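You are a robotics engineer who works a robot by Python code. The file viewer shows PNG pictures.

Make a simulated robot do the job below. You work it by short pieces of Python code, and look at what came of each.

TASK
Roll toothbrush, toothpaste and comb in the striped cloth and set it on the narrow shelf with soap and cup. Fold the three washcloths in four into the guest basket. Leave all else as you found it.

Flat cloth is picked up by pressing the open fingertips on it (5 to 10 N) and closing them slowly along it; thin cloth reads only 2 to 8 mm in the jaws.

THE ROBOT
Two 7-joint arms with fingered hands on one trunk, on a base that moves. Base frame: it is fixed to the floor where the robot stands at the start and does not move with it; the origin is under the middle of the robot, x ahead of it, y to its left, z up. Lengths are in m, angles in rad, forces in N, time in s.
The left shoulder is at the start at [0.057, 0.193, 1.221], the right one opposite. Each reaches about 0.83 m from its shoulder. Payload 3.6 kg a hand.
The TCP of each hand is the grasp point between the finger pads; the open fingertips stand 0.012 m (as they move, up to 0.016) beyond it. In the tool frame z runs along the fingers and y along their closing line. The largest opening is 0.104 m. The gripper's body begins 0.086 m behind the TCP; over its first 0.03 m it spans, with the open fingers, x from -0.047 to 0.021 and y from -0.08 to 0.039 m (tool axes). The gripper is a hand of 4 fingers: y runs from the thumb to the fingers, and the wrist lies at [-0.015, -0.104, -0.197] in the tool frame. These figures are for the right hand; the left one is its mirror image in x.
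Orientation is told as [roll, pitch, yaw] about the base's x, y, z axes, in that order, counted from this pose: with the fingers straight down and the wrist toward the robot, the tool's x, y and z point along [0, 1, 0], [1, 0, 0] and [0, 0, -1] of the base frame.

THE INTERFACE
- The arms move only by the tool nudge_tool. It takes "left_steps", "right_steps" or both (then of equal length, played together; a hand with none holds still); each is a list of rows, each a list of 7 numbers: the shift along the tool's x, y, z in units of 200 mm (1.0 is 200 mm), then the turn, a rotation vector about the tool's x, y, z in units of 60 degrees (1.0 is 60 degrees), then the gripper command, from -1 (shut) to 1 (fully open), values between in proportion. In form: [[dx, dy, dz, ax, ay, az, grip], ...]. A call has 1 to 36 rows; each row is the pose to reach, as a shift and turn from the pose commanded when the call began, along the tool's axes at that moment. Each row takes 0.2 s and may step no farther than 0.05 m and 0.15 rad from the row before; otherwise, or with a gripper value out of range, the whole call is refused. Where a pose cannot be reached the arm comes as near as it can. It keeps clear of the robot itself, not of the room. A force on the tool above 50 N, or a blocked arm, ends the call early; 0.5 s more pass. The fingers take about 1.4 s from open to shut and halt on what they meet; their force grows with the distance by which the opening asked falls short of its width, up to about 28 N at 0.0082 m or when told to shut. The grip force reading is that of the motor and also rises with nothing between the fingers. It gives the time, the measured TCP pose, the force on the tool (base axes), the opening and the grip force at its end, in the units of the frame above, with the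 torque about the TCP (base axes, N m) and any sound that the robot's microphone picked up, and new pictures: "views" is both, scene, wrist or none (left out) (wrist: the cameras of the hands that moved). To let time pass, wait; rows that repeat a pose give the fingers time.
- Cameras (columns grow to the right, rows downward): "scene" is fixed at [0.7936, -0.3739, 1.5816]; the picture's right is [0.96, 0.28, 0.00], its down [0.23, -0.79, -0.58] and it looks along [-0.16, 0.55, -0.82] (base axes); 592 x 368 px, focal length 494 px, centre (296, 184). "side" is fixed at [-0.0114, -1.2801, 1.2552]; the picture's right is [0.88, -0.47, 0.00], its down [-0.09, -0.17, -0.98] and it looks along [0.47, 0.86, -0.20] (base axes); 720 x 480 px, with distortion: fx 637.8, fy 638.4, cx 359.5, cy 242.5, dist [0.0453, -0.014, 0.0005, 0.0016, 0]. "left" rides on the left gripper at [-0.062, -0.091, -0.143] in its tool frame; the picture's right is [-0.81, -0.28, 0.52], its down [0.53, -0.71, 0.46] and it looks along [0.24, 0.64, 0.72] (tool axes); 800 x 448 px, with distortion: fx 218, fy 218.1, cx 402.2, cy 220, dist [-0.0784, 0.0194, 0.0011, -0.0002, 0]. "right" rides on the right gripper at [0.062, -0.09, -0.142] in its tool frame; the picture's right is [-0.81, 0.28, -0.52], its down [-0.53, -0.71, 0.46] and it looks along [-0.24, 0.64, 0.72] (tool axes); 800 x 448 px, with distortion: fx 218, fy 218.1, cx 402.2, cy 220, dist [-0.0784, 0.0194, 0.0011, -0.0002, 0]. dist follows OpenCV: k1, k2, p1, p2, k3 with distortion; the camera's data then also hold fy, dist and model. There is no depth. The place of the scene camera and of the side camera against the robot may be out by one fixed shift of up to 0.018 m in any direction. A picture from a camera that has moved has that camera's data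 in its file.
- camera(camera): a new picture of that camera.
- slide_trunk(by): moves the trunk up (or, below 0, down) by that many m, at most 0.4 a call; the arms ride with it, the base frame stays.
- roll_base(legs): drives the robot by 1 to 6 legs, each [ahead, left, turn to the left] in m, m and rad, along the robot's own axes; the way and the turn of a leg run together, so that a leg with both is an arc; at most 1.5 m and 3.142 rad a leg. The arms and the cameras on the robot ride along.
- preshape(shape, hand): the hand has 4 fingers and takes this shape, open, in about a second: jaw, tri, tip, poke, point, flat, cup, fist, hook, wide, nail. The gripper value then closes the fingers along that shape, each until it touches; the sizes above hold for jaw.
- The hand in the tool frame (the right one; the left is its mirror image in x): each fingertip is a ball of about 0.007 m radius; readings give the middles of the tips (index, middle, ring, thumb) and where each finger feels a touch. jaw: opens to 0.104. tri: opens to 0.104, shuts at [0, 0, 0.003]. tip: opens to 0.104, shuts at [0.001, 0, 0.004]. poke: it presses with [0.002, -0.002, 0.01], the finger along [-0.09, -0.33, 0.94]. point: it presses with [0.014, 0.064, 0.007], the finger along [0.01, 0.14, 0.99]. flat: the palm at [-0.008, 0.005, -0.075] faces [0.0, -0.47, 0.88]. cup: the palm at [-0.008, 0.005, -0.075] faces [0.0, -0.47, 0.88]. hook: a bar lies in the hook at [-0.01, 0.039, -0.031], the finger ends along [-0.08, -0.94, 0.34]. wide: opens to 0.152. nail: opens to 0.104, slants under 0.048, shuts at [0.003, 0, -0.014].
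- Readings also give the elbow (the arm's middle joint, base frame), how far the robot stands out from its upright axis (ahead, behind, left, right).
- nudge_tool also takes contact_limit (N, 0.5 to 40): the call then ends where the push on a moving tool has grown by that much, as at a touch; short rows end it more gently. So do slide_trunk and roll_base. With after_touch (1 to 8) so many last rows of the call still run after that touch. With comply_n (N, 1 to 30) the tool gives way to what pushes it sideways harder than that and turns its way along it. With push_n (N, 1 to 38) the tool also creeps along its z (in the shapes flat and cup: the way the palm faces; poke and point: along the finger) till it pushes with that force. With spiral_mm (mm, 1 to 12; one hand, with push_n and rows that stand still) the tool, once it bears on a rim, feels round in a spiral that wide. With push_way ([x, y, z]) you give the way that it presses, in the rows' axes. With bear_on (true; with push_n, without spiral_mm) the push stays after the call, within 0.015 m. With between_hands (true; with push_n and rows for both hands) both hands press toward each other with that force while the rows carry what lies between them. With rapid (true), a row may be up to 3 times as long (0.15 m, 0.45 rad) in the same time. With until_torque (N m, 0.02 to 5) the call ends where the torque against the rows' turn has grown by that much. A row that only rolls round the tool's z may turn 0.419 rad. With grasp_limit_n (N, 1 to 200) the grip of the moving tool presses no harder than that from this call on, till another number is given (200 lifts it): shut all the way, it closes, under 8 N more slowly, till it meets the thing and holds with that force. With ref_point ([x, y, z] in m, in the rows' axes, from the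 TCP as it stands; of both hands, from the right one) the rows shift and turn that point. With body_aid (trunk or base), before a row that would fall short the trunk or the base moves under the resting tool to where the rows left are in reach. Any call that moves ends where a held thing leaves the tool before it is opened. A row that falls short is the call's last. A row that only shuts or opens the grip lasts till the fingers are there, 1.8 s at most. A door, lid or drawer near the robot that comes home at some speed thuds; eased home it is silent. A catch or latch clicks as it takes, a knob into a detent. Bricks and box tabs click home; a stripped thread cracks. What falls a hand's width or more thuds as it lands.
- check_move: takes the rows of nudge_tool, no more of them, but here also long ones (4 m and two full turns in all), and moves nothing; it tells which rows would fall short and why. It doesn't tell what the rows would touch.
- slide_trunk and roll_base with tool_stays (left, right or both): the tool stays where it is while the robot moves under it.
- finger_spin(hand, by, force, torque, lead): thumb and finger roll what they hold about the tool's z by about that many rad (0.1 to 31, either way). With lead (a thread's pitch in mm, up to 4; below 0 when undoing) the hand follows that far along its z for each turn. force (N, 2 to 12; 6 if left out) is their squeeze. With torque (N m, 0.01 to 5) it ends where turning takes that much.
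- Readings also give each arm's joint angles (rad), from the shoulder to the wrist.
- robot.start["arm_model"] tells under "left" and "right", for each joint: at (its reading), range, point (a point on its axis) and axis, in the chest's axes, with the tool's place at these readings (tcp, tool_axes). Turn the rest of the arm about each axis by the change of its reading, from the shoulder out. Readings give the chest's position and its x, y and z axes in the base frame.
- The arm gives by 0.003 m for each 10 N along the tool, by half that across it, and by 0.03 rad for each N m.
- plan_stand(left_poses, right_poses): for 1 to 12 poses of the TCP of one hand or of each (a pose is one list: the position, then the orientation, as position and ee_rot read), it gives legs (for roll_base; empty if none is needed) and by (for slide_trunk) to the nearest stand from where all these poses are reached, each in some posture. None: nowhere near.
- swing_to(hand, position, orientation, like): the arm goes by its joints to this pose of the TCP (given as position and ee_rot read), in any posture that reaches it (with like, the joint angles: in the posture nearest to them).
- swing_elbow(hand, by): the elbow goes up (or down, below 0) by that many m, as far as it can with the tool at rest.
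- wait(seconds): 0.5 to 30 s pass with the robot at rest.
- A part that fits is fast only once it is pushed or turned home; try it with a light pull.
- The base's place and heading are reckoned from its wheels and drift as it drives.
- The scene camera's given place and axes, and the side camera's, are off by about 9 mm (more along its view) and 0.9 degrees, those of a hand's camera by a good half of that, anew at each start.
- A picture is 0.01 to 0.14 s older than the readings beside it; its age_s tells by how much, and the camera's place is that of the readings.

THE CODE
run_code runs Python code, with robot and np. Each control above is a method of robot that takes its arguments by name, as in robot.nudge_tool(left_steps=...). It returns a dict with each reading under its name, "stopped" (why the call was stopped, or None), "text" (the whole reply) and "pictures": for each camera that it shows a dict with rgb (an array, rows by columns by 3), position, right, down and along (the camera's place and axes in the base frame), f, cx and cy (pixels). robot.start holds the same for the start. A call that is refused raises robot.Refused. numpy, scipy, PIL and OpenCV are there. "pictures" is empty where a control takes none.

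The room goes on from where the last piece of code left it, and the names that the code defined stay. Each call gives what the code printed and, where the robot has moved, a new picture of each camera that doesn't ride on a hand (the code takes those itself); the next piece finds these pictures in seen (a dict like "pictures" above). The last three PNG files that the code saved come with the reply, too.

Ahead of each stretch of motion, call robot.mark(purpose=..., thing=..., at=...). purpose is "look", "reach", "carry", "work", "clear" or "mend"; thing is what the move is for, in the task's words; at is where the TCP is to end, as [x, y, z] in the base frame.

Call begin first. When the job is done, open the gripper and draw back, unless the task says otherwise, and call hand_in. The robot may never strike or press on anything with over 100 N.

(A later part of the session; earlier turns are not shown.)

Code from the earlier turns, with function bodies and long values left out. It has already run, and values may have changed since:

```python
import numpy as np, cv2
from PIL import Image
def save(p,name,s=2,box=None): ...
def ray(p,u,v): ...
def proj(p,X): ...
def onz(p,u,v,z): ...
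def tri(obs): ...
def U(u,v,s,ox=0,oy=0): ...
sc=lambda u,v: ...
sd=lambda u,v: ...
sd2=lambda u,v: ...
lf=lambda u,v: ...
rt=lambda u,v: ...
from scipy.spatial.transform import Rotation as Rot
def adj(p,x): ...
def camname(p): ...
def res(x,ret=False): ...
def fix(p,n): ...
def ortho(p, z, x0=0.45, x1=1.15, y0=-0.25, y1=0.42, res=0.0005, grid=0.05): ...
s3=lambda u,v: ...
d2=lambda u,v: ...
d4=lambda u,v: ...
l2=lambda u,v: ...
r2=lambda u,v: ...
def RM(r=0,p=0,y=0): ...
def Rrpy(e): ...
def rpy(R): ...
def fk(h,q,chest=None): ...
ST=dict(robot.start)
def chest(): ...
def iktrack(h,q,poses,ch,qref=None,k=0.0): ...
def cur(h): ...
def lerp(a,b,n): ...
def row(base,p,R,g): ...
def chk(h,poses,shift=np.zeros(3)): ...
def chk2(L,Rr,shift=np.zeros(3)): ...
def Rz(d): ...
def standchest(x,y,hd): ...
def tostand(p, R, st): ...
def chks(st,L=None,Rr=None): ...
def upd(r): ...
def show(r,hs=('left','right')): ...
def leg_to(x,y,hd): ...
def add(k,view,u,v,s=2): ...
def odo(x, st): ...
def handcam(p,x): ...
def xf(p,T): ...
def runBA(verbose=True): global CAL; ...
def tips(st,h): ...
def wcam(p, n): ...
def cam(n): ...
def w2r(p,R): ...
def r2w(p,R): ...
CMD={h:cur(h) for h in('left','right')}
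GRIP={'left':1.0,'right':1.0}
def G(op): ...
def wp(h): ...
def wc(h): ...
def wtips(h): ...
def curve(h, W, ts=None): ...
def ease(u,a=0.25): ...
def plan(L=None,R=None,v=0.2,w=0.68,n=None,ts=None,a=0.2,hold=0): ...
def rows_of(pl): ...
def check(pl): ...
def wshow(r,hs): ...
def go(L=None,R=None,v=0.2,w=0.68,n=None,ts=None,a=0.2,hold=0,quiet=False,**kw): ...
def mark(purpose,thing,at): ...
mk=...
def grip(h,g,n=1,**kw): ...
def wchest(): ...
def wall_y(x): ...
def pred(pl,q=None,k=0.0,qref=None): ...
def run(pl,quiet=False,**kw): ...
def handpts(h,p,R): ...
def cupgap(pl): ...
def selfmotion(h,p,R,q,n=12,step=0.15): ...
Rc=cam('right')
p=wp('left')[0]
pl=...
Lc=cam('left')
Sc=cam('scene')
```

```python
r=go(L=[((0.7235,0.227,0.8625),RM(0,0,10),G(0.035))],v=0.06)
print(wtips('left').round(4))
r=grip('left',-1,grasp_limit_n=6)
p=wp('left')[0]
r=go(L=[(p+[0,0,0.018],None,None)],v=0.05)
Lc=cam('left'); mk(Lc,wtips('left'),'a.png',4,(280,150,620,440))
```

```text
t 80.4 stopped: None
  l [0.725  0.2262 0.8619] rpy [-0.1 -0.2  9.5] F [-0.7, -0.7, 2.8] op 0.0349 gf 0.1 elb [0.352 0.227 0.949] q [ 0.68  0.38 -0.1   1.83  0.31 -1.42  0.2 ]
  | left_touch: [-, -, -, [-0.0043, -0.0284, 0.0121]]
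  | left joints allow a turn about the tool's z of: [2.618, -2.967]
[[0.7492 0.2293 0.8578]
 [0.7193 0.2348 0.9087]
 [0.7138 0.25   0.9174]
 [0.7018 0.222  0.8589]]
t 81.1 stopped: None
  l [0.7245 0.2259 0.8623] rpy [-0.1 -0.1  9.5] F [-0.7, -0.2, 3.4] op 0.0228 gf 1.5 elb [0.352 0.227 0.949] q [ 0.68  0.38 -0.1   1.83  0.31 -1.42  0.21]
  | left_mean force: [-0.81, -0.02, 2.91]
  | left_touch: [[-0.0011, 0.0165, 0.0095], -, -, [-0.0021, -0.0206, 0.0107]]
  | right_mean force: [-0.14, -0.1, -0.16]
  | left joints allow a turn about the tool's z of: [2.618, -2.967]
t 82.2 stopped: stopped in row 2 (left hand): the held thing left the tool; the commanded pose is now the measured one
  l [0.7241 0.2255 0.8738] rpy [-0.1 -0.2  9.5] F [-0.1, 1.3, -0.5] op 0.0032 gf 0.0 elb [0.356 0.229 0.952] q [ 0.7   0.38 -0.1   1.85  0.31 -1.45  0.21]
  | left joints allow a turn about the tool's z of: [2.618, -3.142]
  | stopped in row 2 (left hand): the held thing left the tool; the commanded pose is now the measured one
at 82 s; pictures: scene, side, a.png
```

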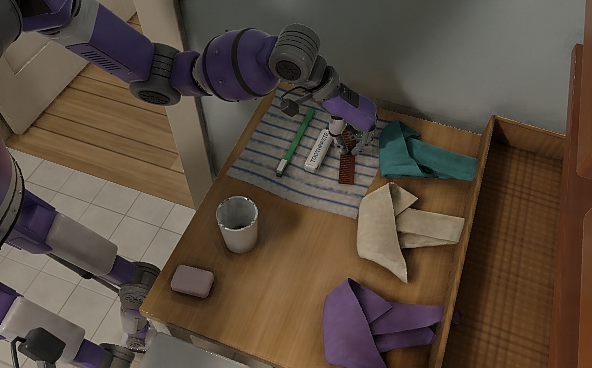

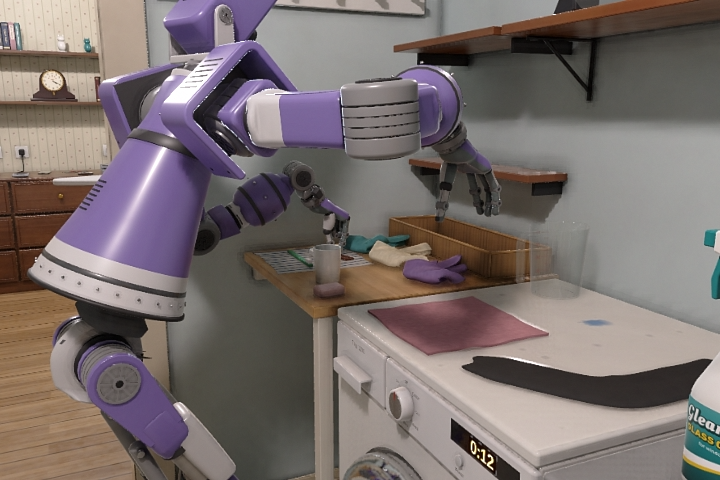

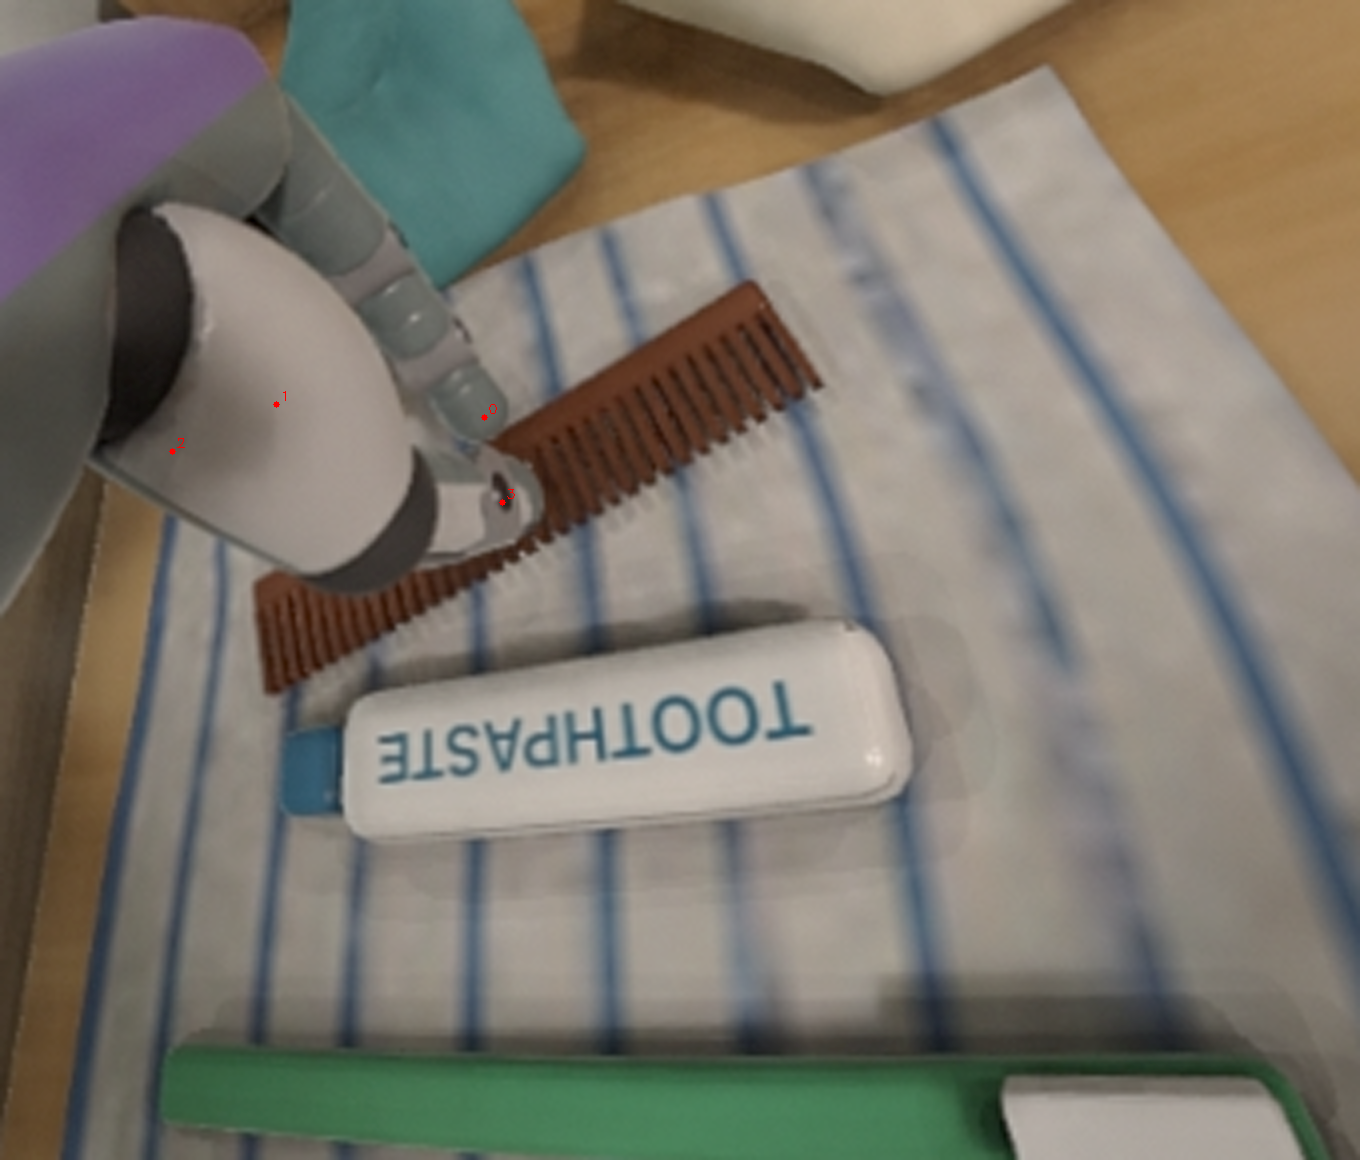

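```python
mark('mend','comb',[0.733,0.175,0.844])
r=go(L=[((0.73,0.20,0.90),RM(0,0,14),-1)],v=0.12)
r=upd(robot.preshape(shape='nail',hand='left')); GRIP['left']=1.0; CMD['left']=(cur('left')[0],CMD['left'][1])
r=go(L=[((0.733,0.177,0.885),RM(0,0,16),G(0.04)),((0.733,0.175,0.866),RM(0,0,16),G(0.037)),((0.733,0.175,0.847),RM(0,0,16),G(0.037))],n=9)
r=go(L=[(None,None,None)],n=4,push_n=2.5)
print(wtips('left').round(4))
Lc=cam('left'); mk(Lc,wtips('left'),'a.png',4,(280,150,620,440))
```

```text
t 83.1 stopped: None
  l [0.7292 0.2004 0.8993] rpy [ 0.3 -0.2 14.1] F [-0.2, 0.2, 1.0] op 0.0 gf 5.9 elb [0.375 0.214 0.955] q [ 0.76  0.33 -0.15  1.9   0.2  -1.57  0.32]
  | left joints allow a turn about the tool's z of: [3.316, -3.142]
t 86.4 stopped: None
  l [0.7335 0.1745 0.8473] rpy [-0.1 -0.2 16. ] F [-0.2, -0.1, -0.8] op 0.0379 gf 0.0 elb [0.358 0.188 0.938] q [ 0.69  0.26 -0.22  1.83  0.09 -1.44  0.39]
  | left joints allow a turn about the tool's z of: [2.618, -2.618]
t 87.6 stopped: None
  l [0.7336 0.1745 0.8428] rpy [-0.1 -0.2 16. ] F [0.5, 0.0, 1.2] op 0.0379 gf 0.1 elb [0.359 0.194 0.937] q [ 0.69  0.26 -0.22  1.82  0.09 -1.43  0.39]
  | left_mean force: [0.12, 0.1, 0.25]
  | right_mean force: [0.03, 0.13, -0.13]
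  | left joints allow a turn about the tool's z of: [2.618, -2.618]
[[0.758  0.179  0.8568]
 [0.7265 0.1823 0.8899]
 [0.72   0.1974 0.8979]
 [0.7079 0.1652 0.8589]]
at 88 s; pictures: scene, side, a.png
```

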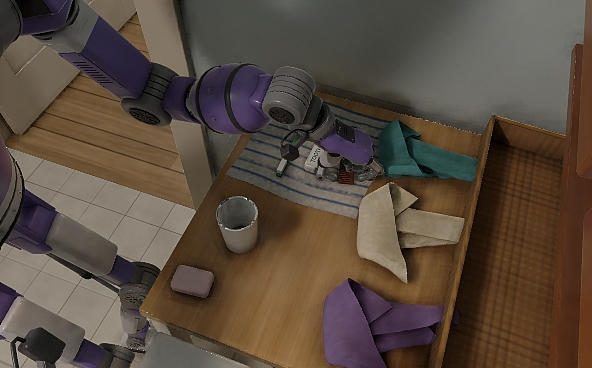

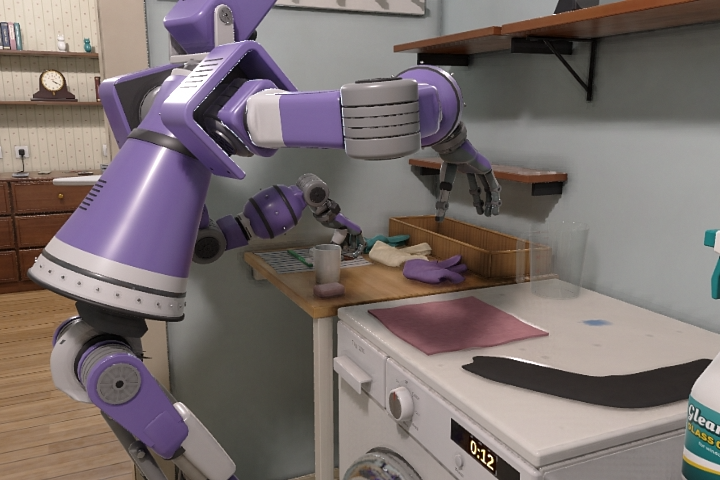

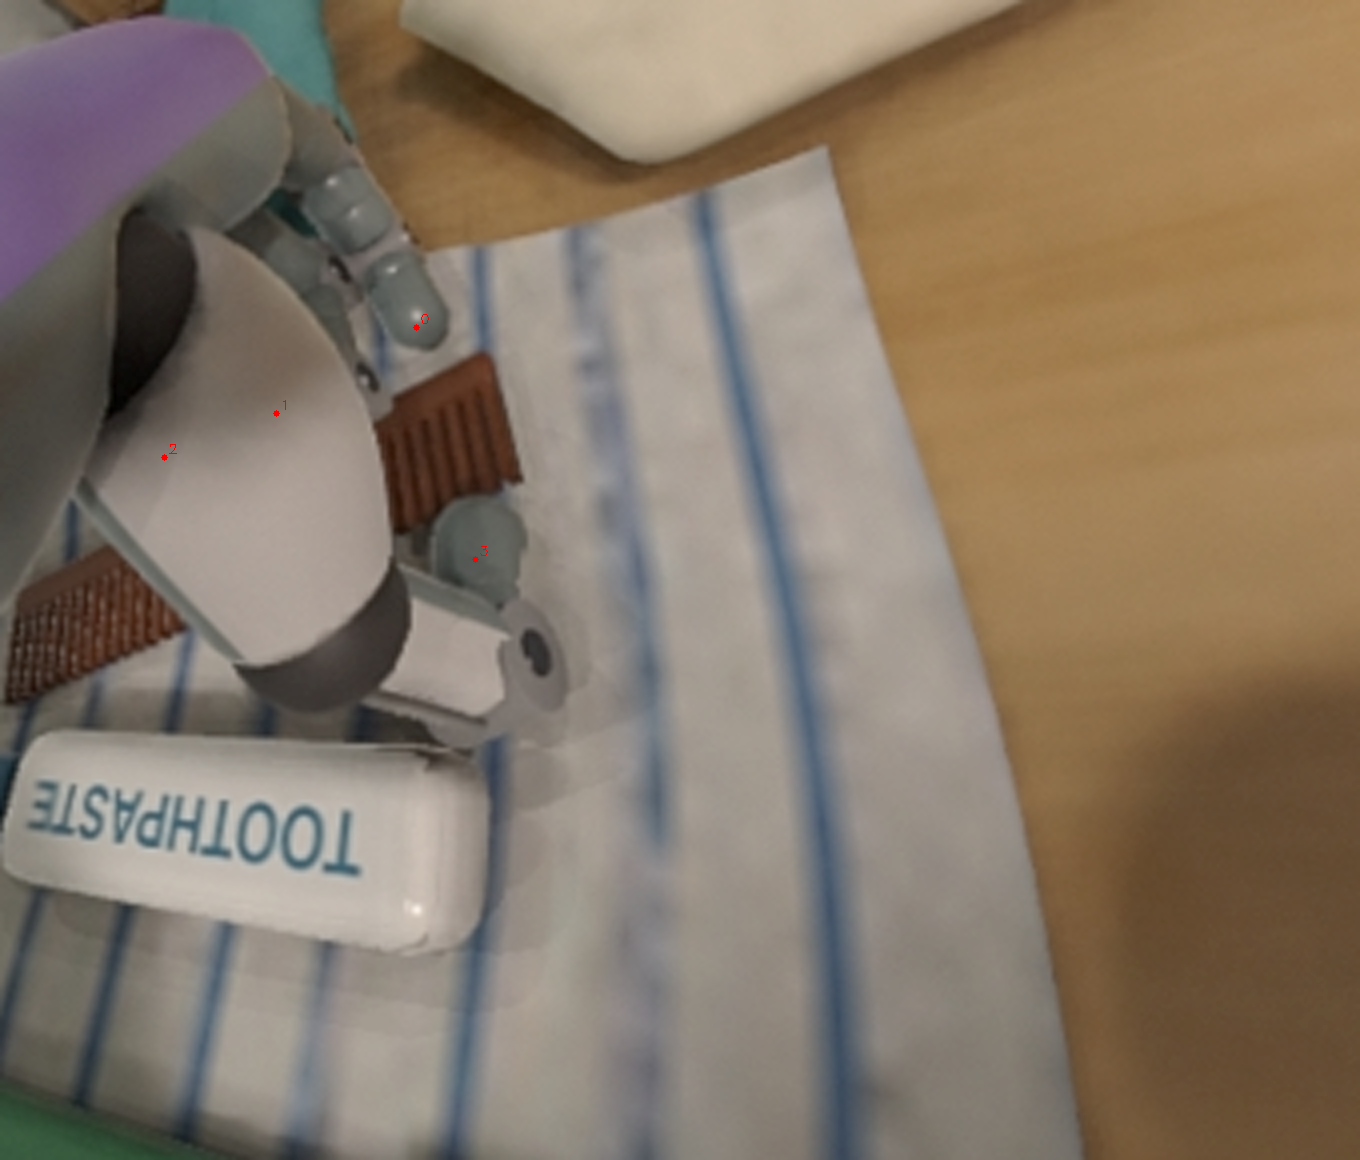

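```python
p,R=wc('left')
r=run({'left':[(p+[0.0,0.004,0],R,G(0.037))]*2+[(p+[0,0.004,0],R,-1)]*5},grasp_limit_n=6,push_n=3)
p=wp('left')[0]
r=go(L=[(p+[0,0,0.036],None,None)],n=4,a=0)
Lc=cam('left'); mk(Lc,wtips('left'),'a.png',4,(240,150,620,440))
Image.fromarray(np.hstack([ortho(c,0.886,0.6,0.82,0.1,0.36,0.0004,0.02) for c in(Lc,cam('scene'))])).save('c.png')
```

```text
t 89.5 stopped: None
  l [0.7334 0.1782 0.8446] rpy [-0.1 -0.2 16. ] F [0.2, 1.1, 2.8] op 0.023 gf 5.8 elb [0.36  0.194 0.938] q [ 0.69  0.27 -0.21  1.82  0.1  -1.42  0.38]
  | left_mean force: [0.03, 0.09, 3.08]
  | left_touch: [[0.0006, 0.0133, -0.009], -, -, [-0.0013, -0.0144, -0.0089]]
  | right_mean force: [-0.11, -0.28, 0.03]
  | left joints allow a turn about the tool's z of: [2.618, -2.618]
t 90.8 stopped: None
  l [0.7348 0.178  0.8794] rpy [-0.1 -0.2 16. ] F [0.6, 0.8, 0.2] op 0.0215 gf 6.0 elb [0.373 0.196 0.946] q [ 0.74  0.27 -0.2   1.88  0.12 -1.53  0.38]
  | left_touch: [[0.0, 0.0132, -0.0078], -, -, [-0.0009, -0.0148, -0.009]]
  | left joints allow a turn about the tool's z of: [3.316, -2.967]
at 91 s; pictures: scene, side, a.png, c.png
```

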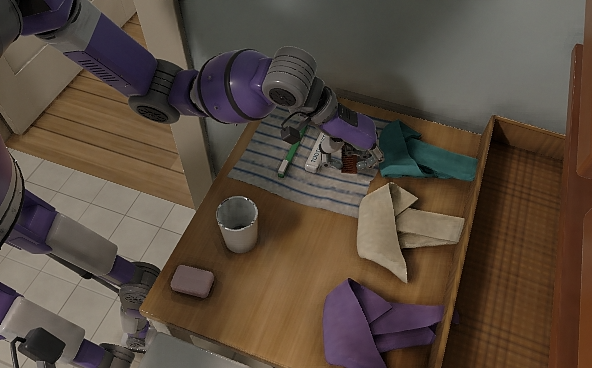

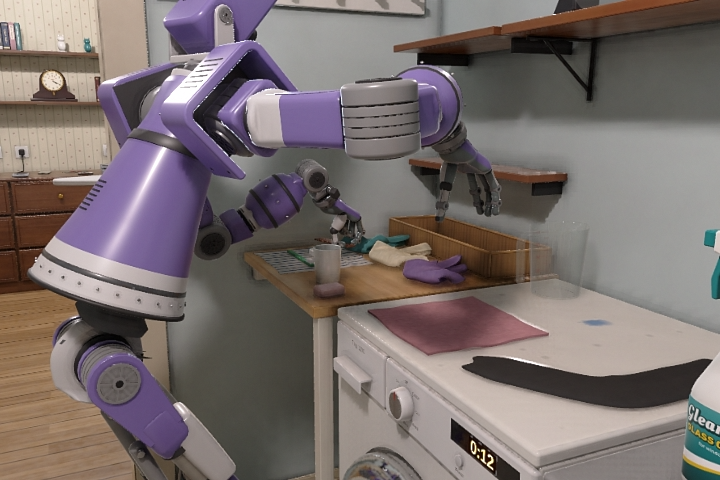

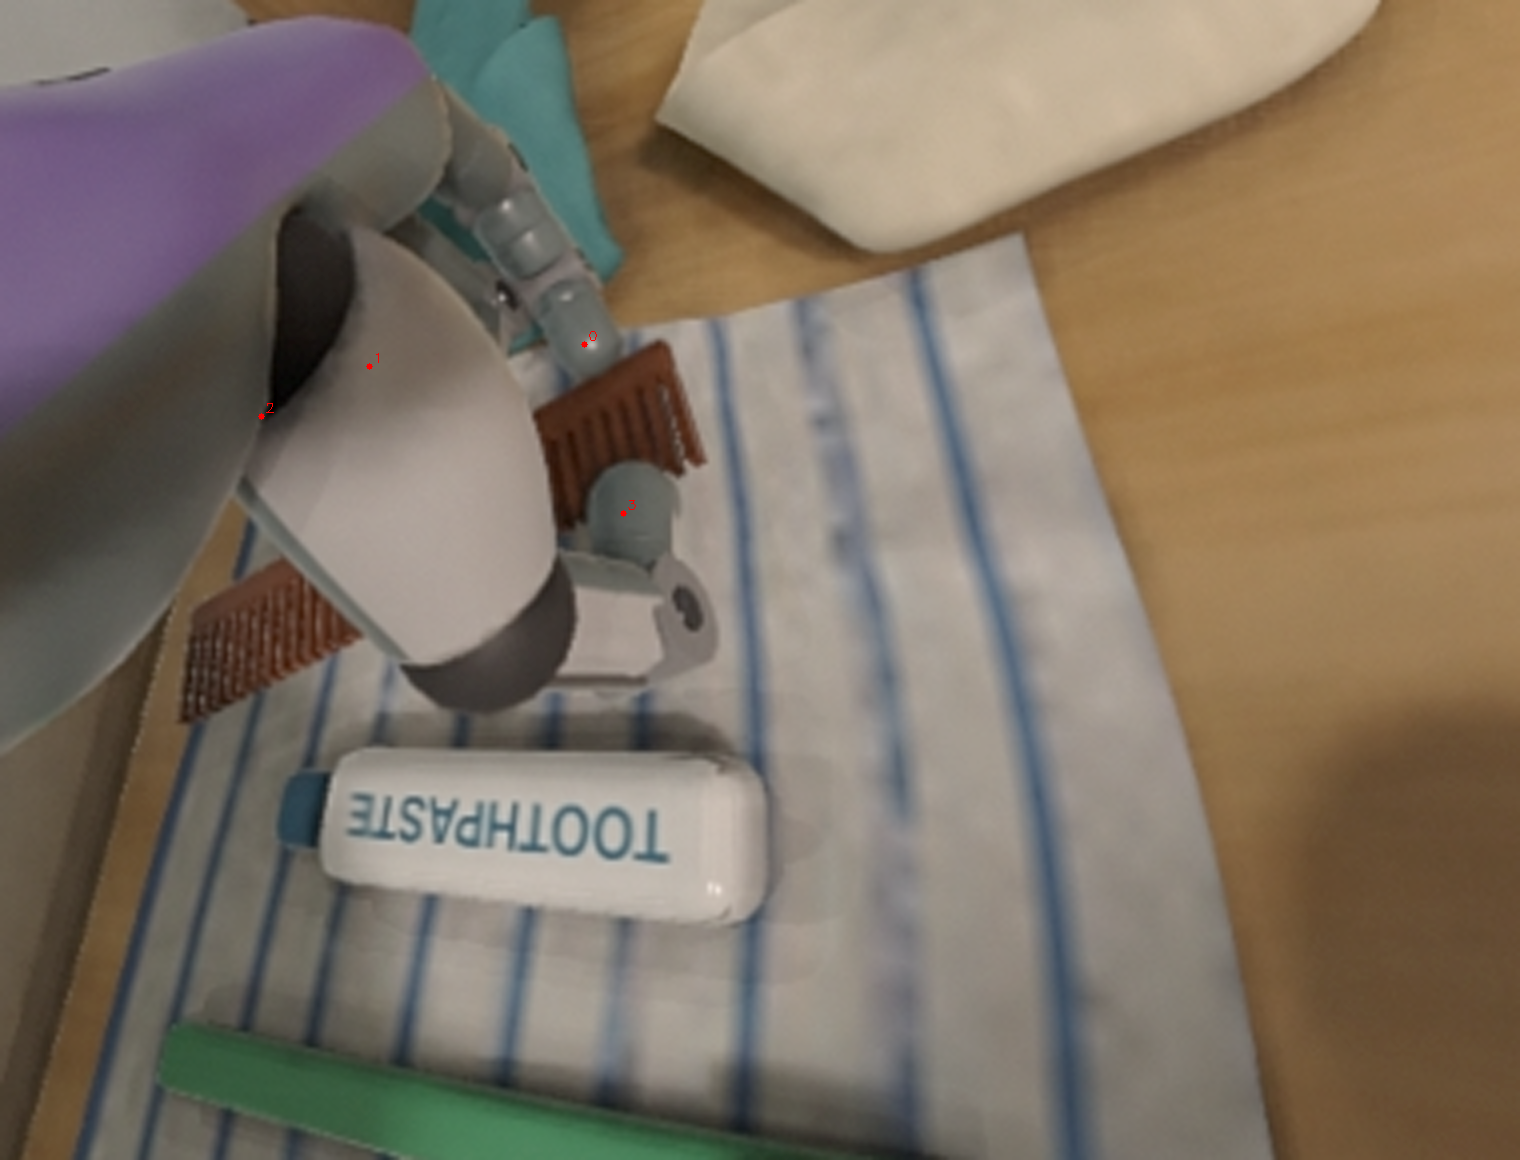

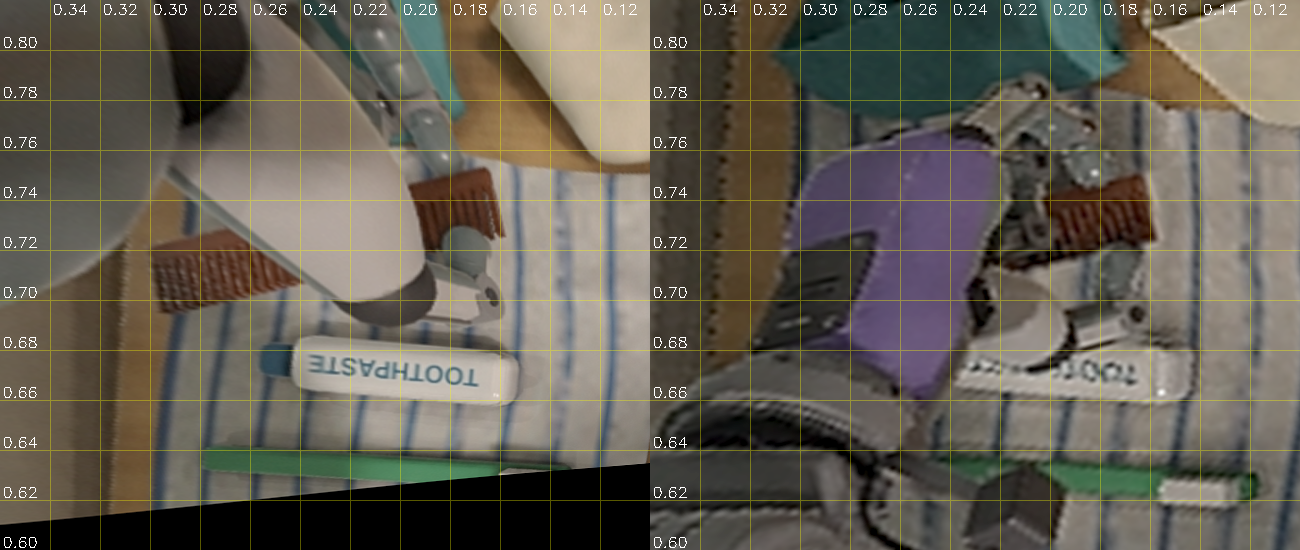

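```python
mark('carry','comb',[0.666,0.168,0.867])
r=go(L=[((0.70,0.173,0.886),RM(0,0,7)),((0.6665,0.168,0.878),RM(0,0,-0.7)),((0.666,0.168,0.8665),RM(0,0,-0.7))],v=0.09)
mark('clear','comb',[0.62,0.22,0.92])
r=grip('left',G(0.04))
r=go(L=[((0.666,0.168,0.89),None),((0.625,0.22,0.92),RM(0,0,0),G(0.06))],v=0.14)
Lc=cam('left'); mk(Lc,wtips('left'),'a.png',2)
Image.fromarray(ortho(cam('scene'),0.872,0.5,0.85,0.0,0.4,0.0004,0.05)).save('c.png')
```

```text
t 92.9 stopped: None
  l [0.6656 0.1671 0.8668] rpy [ 0.1  0.1 -0.5] F [-0.2, 0.6, 0.2] op 0.0215 gf 6.1 elb [0.305 0.229 0.937] q [ 0.52  0.4  -0.14  2.1   0.36 -1.48  0.18]
  | left_touch: [[-0.0001, 0.0121, -0.0074], -, -, [-0.0006, -0.0149, -0.0092]]
  | left joints allow a turn about the tool's z of: [3.665, -1.92]
t 94.0 stopped: None
  l [0.6658 0.1668 0.8669] rpy [ 0.1  0.1 -0.4] F [0.5, -0.4, 0.3] op 0.04 gf 0.0 elb [0.306 0.226 0.938] q [ 0.52  0.4  -0.14  2.1   0.36 -1.48  0.18]
  | left_mean force: [-0.01, -0.02, -0.09]
  | right_mean force: [0.0, 0.31, -0.1]
  | left joints allow a turn about the tool's z of: [3.665, -1.92]
t 95.9 stopped: None
  l [0.6256 0.2184 0.9195] rpy [ 0.1 -0.1 -0.2] F [-0.3, -0.1, -0.4] op 0.0593 gf 0.0 elb [0.282 0.26  0.956] q [ 0.47  0.52  0.08  2.26  0.56 -1.61  0.15]
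  | left joints allow a turn about the tool's z of: [3.665, -1.92]
at 96 s; pictures: scene, side, a.png, c.png
```

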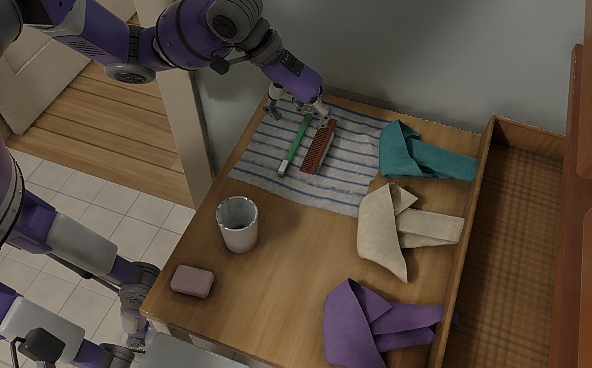

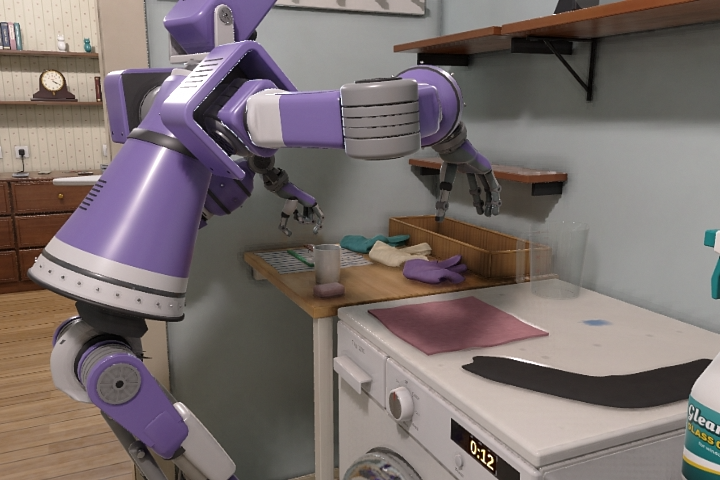

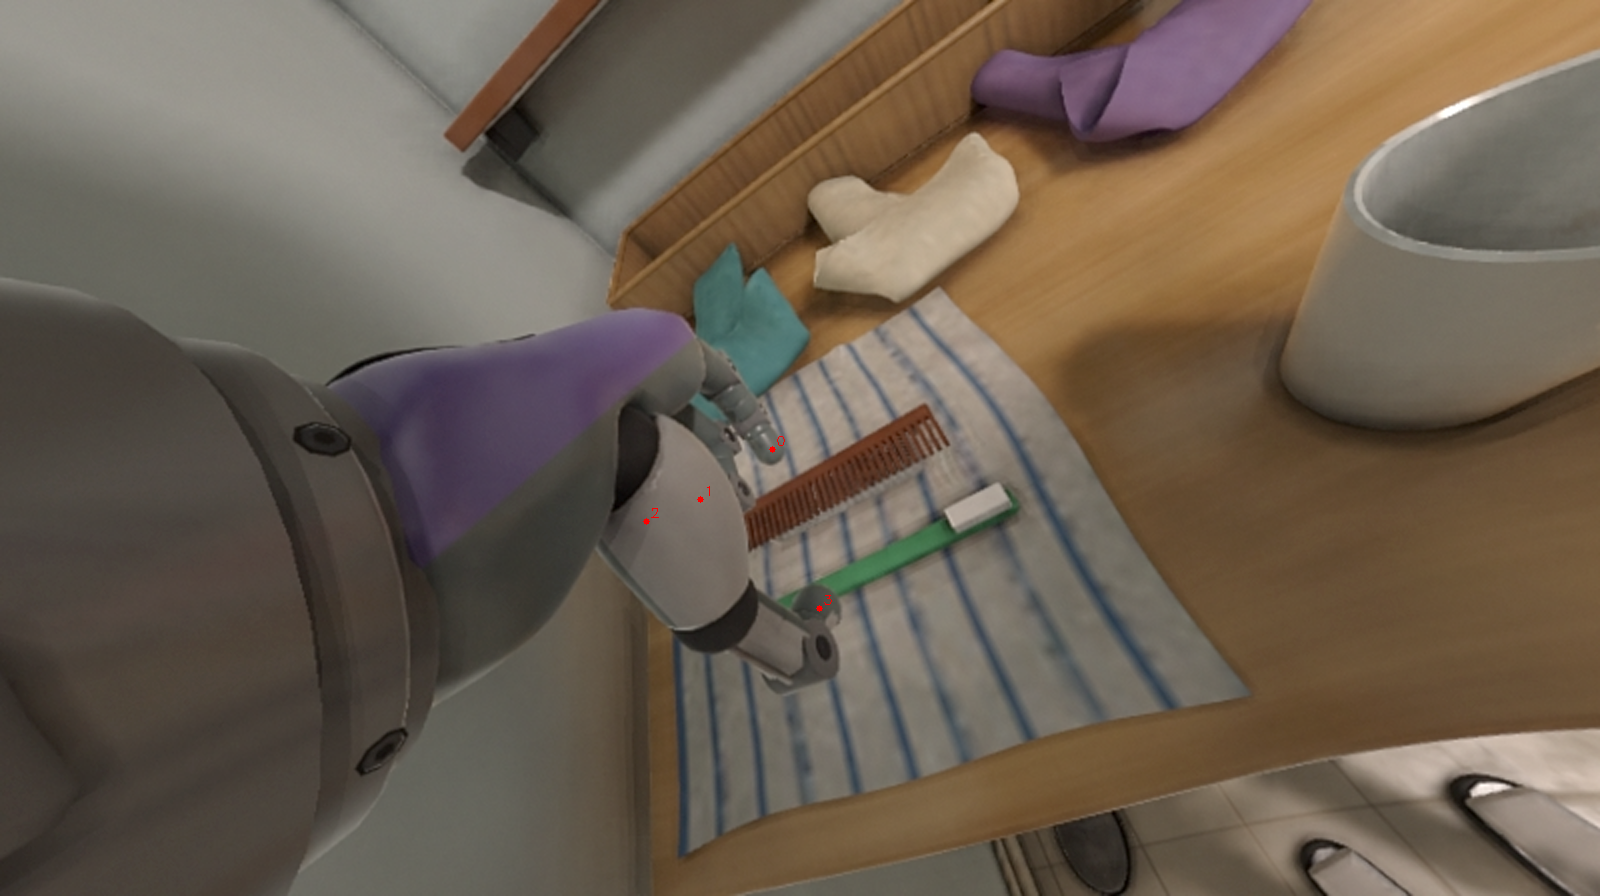

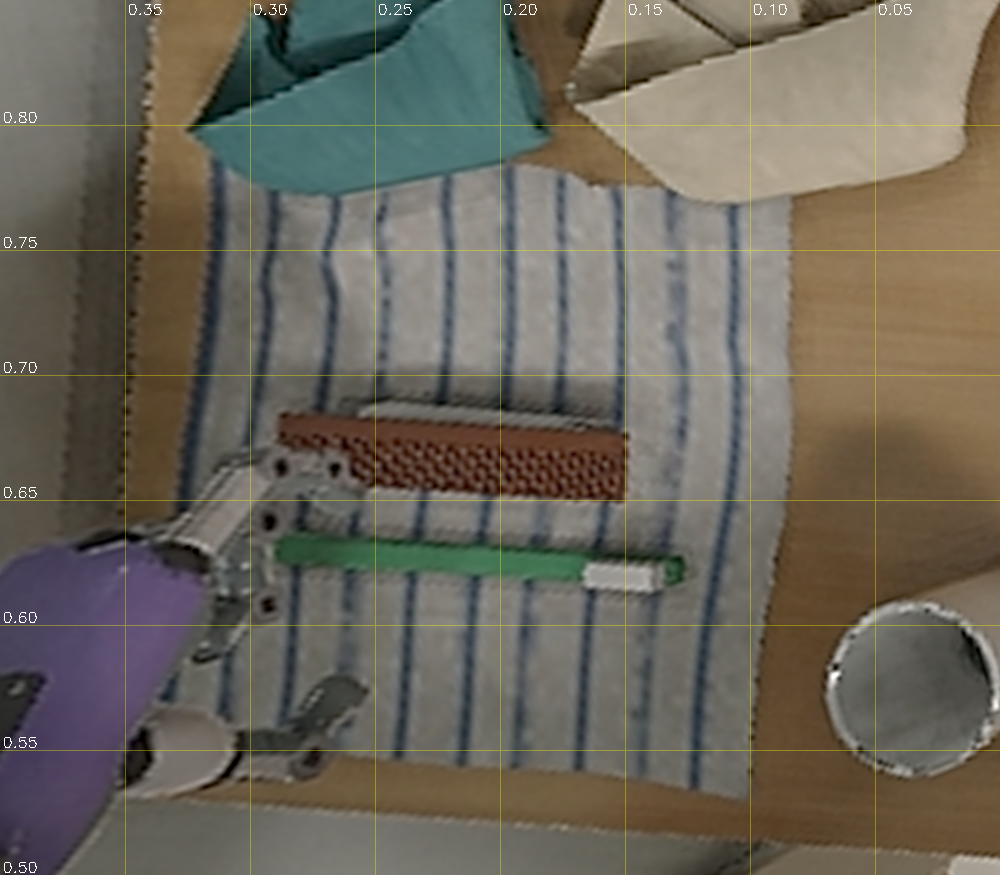

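```python
def Ry(d,yaw=-4):  # turn about the room's y axis
    return Rot.from_rotvec(np.radians(d)*(Rz(yaw)@np.array([0,1,0.]))).as_matrix()
for yl,yr in[(3,5),(3,15),(8,25)]:
    L=[((0.60,0.29,0.92),RM(0,0,yl),0),((0.572,0.305,0.90),RM(0,0,yl),0),((0.572,0.305,0.86),RM(0,0,yl),0),((0.64,0.30,0.925),Ry(20)@RM(0,0,yl),0),((0.70,0.295,0.875),Ry(45)@RM(0,0,yl),0)]
    Rr=[((0.64,-0.02,1.01),RM(0,0,yr),0),((0.56,0.15,0.91),RM(0,0,yr),0),((0.56,0.15,0.86),RM(0,0,yr),0),((0.63,0.145,0.925),Ry(20)@RM(0,0,yr),0),((0.69,0.14,0.875),Ry(45)@RM(0,0,yr),0)]
    pl=plan(L,Rr,ts=[0.25,0.5,0.6,0.8,1],n=36,a=0)
    print(yl,yr); o=pred(pl); check(pl); cupgap(pl)
    print([ (x[0].round(2).tolist(),x[2][3].round(2).tolist()) for x in o['right'][21::14]])
```

```text
3 5
left end q [ 1.29  0.44 -0.43  0.99  0.51 -1.88 -0.07] err 0.0002 elbow end [0.479 0.256 1.06 ] min wall gap elbow 0.023 wrist 0.010 min elbow z 0.956
right end q [ 1.61 -0.38 -1.15  0.4  -2.03  1.47 -2.31] err 0.0002 elbow end [ 0.559 -0.103  1.133] min wall gap elbow 0.417 wrist 0.200 min elbow z 1.066
check 36 rows: every row is in reach
left cup gap 0.167
right cup gap 0.047
[([1.44, -0.23, -1.69, 1.6, -2.71, 1.79, -1.31], [0.55, -0.15, 1.07]), ([1.61, -0.38, -1.15, 0.4, -2.03, 1.47, -2.31], [0.56, -0.1, 1.13])]
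3 15
left end q [ 1.29  0.44 -0.43  0.99  0.51 -1.88 -0.07] err 0.0002 elbow end [0.479 0.256 1.06 ] min wall gap elbow 0.023 wrist 0.010 min elbow z 0.956
right end q [ 1.53 -0.3  -1.02  0.57 -2.11  1.47 -2.43] err 0.0001 elbow end [ 0.566 -0.127  1.111] min wall gap elbow 0.440 wrist 0.217 min elbow z 1.036
check 36 rows: every row is in reach
left cup gap 0.167
right cup gap 0.047
[([1.32, -0.16, -1.59, 1.66, -2.86, 1.74, -1.58], [0.54, -0.17, 1.04]), ([1.53, -0.3, -1.02, 0.57, -2.11, 1.47, -2.43], [0.57, -0.13, 1.11])]
8 25
left end q [ 1.28  0.43 -0.41  1.02  0.45 -1.9  -0.  ] err 0.0002 elbow end [0.479 0.252 1.056] min wall gap elbow 0.029 wrist 0.020 min elbow z 0.953
right end q [ 1.51 -0.25 -1.02  0.63 -2.03  1.42 -2.59] err 0.0002 elbow end [ 0.571 -0.142  1.101] min wall gap elbow 0.455 wrist 0.232 min elbow z 1.032
check 36 rows: every row is in reach
left cup gap 0.165
right cup gap 0.047
[([1.31, -0.1, -1.57, 1.72, -2.86, 1.64, -1.73], [0.55, -0.19, 1.03]), ([1.51, -0.25, -1.02, 0.63, -2.03, 1.42, -2.59], [0.57, -0.14, 1.1])]
at 96 s; pictures: scene, side
```

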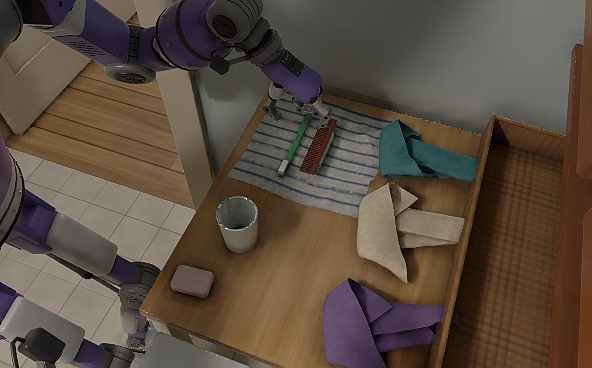

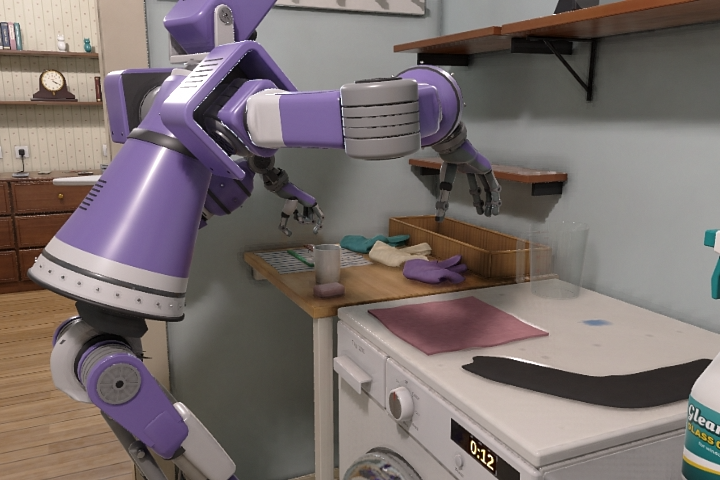

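```python
mark('reach','striped cloth',[0.576,0.303,0.861])
r=upd(robot.preshape(shape='jaw',hand='left')); GRIP['left']=1.0
g=G(0.032)
L=[((0.60,0.27,0.92),RM(0,0,4),G(0.07)),((0.58,0.298,0.905),RM(0,0,6),G(0.04)),((0.576,0.303,0.876),RM(0,0,6),g)]
Rr=[((0.65,-0.07,1.02),RM(0,0,11),G(0.07)),((0.575,0.125,0.95),RM(0,0,10),G(0.04)),((0.563,0.152,0.876),RM(0,0,10),g)]
pl=plan(L,Rr,ts=[0.45,0.8,1],v=0.22)
pred(pl); cupgap(pl)
if check(pl):
    run(pl)
    Lc=cam('left'); Rc=cam('right'); mk(Lc,wtips('left'),'a.png',2); mk(Rc,wtips('right'),'b.png',2)
    Image.fromarray(np.hstack([ortho(c,0.85,0.48,0.72,0.08,0.38,0.0004,0.02) for c in(Lc,Rc)])).save('c.png')
    print(wtips('left').round(4),wtips('right').round(4))
```

```text
left end q [ 0.2   0.53  0.37  2.18  0.65 -1.42 -0.01] err 0.0002 elbow end [0.21  0.26  0.957] min wall gap elbow 0.061 wrist 0.018 min elbow z 0.954
right end q [ 1.4  -0.2  -1.62  1.65 -2.77  1.79 -1.45] err 0.0001 elbow end [ 0.553 -0.156  1.058] min wall gap elbow 0.469 wrist 0.206 min elbow z 1.058
left cup gap 0.160
right cup gap 0.050
check 21 rows: every row is in reach
t 101.7 stopped: None
  l [0.5745 0.3039 0.8761] rpy [0.1 0.  6.2] F [-0.1, 0.2, 0.1] op 0.0323 gf 0.1 elb [0.21  0.262 0.958] q [ 0.2   0.53  0.37  2.18  0.65 -1.42  0.  ]
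  r [0.5617 0.1517 0.8739] rpy [-0.4  0.1 10.2] F [0.3, -0.5, -0.2] op 0.0338 gf 0.0 elb [ 0.568 -0.149  1.087] q [ 1.53 -0.21 -1.72  1.64 -2.63  1.74 -1.33]
  | left joints allow a turn about the tool's z of: [3.665, -0.349]
  | right joints allow a turn about the tool's z of: [0.524, -1.396]
[[0.5982 0.3003 0.8724]
 [0.5966 0.3167 0.8723]
 [0.5959 0.3335 0.8759]
 [0.5507 0.2993 0.8732]] [[0.5836 0.1619 0.8692]
 [0.5866 0.145  0.8704]
 [0.5895 0.1284 0.8735]
 [0.5384 0.1474 0.8724]]
at 102 s; pictures: scene, side, a.png, b.png, c.png
```

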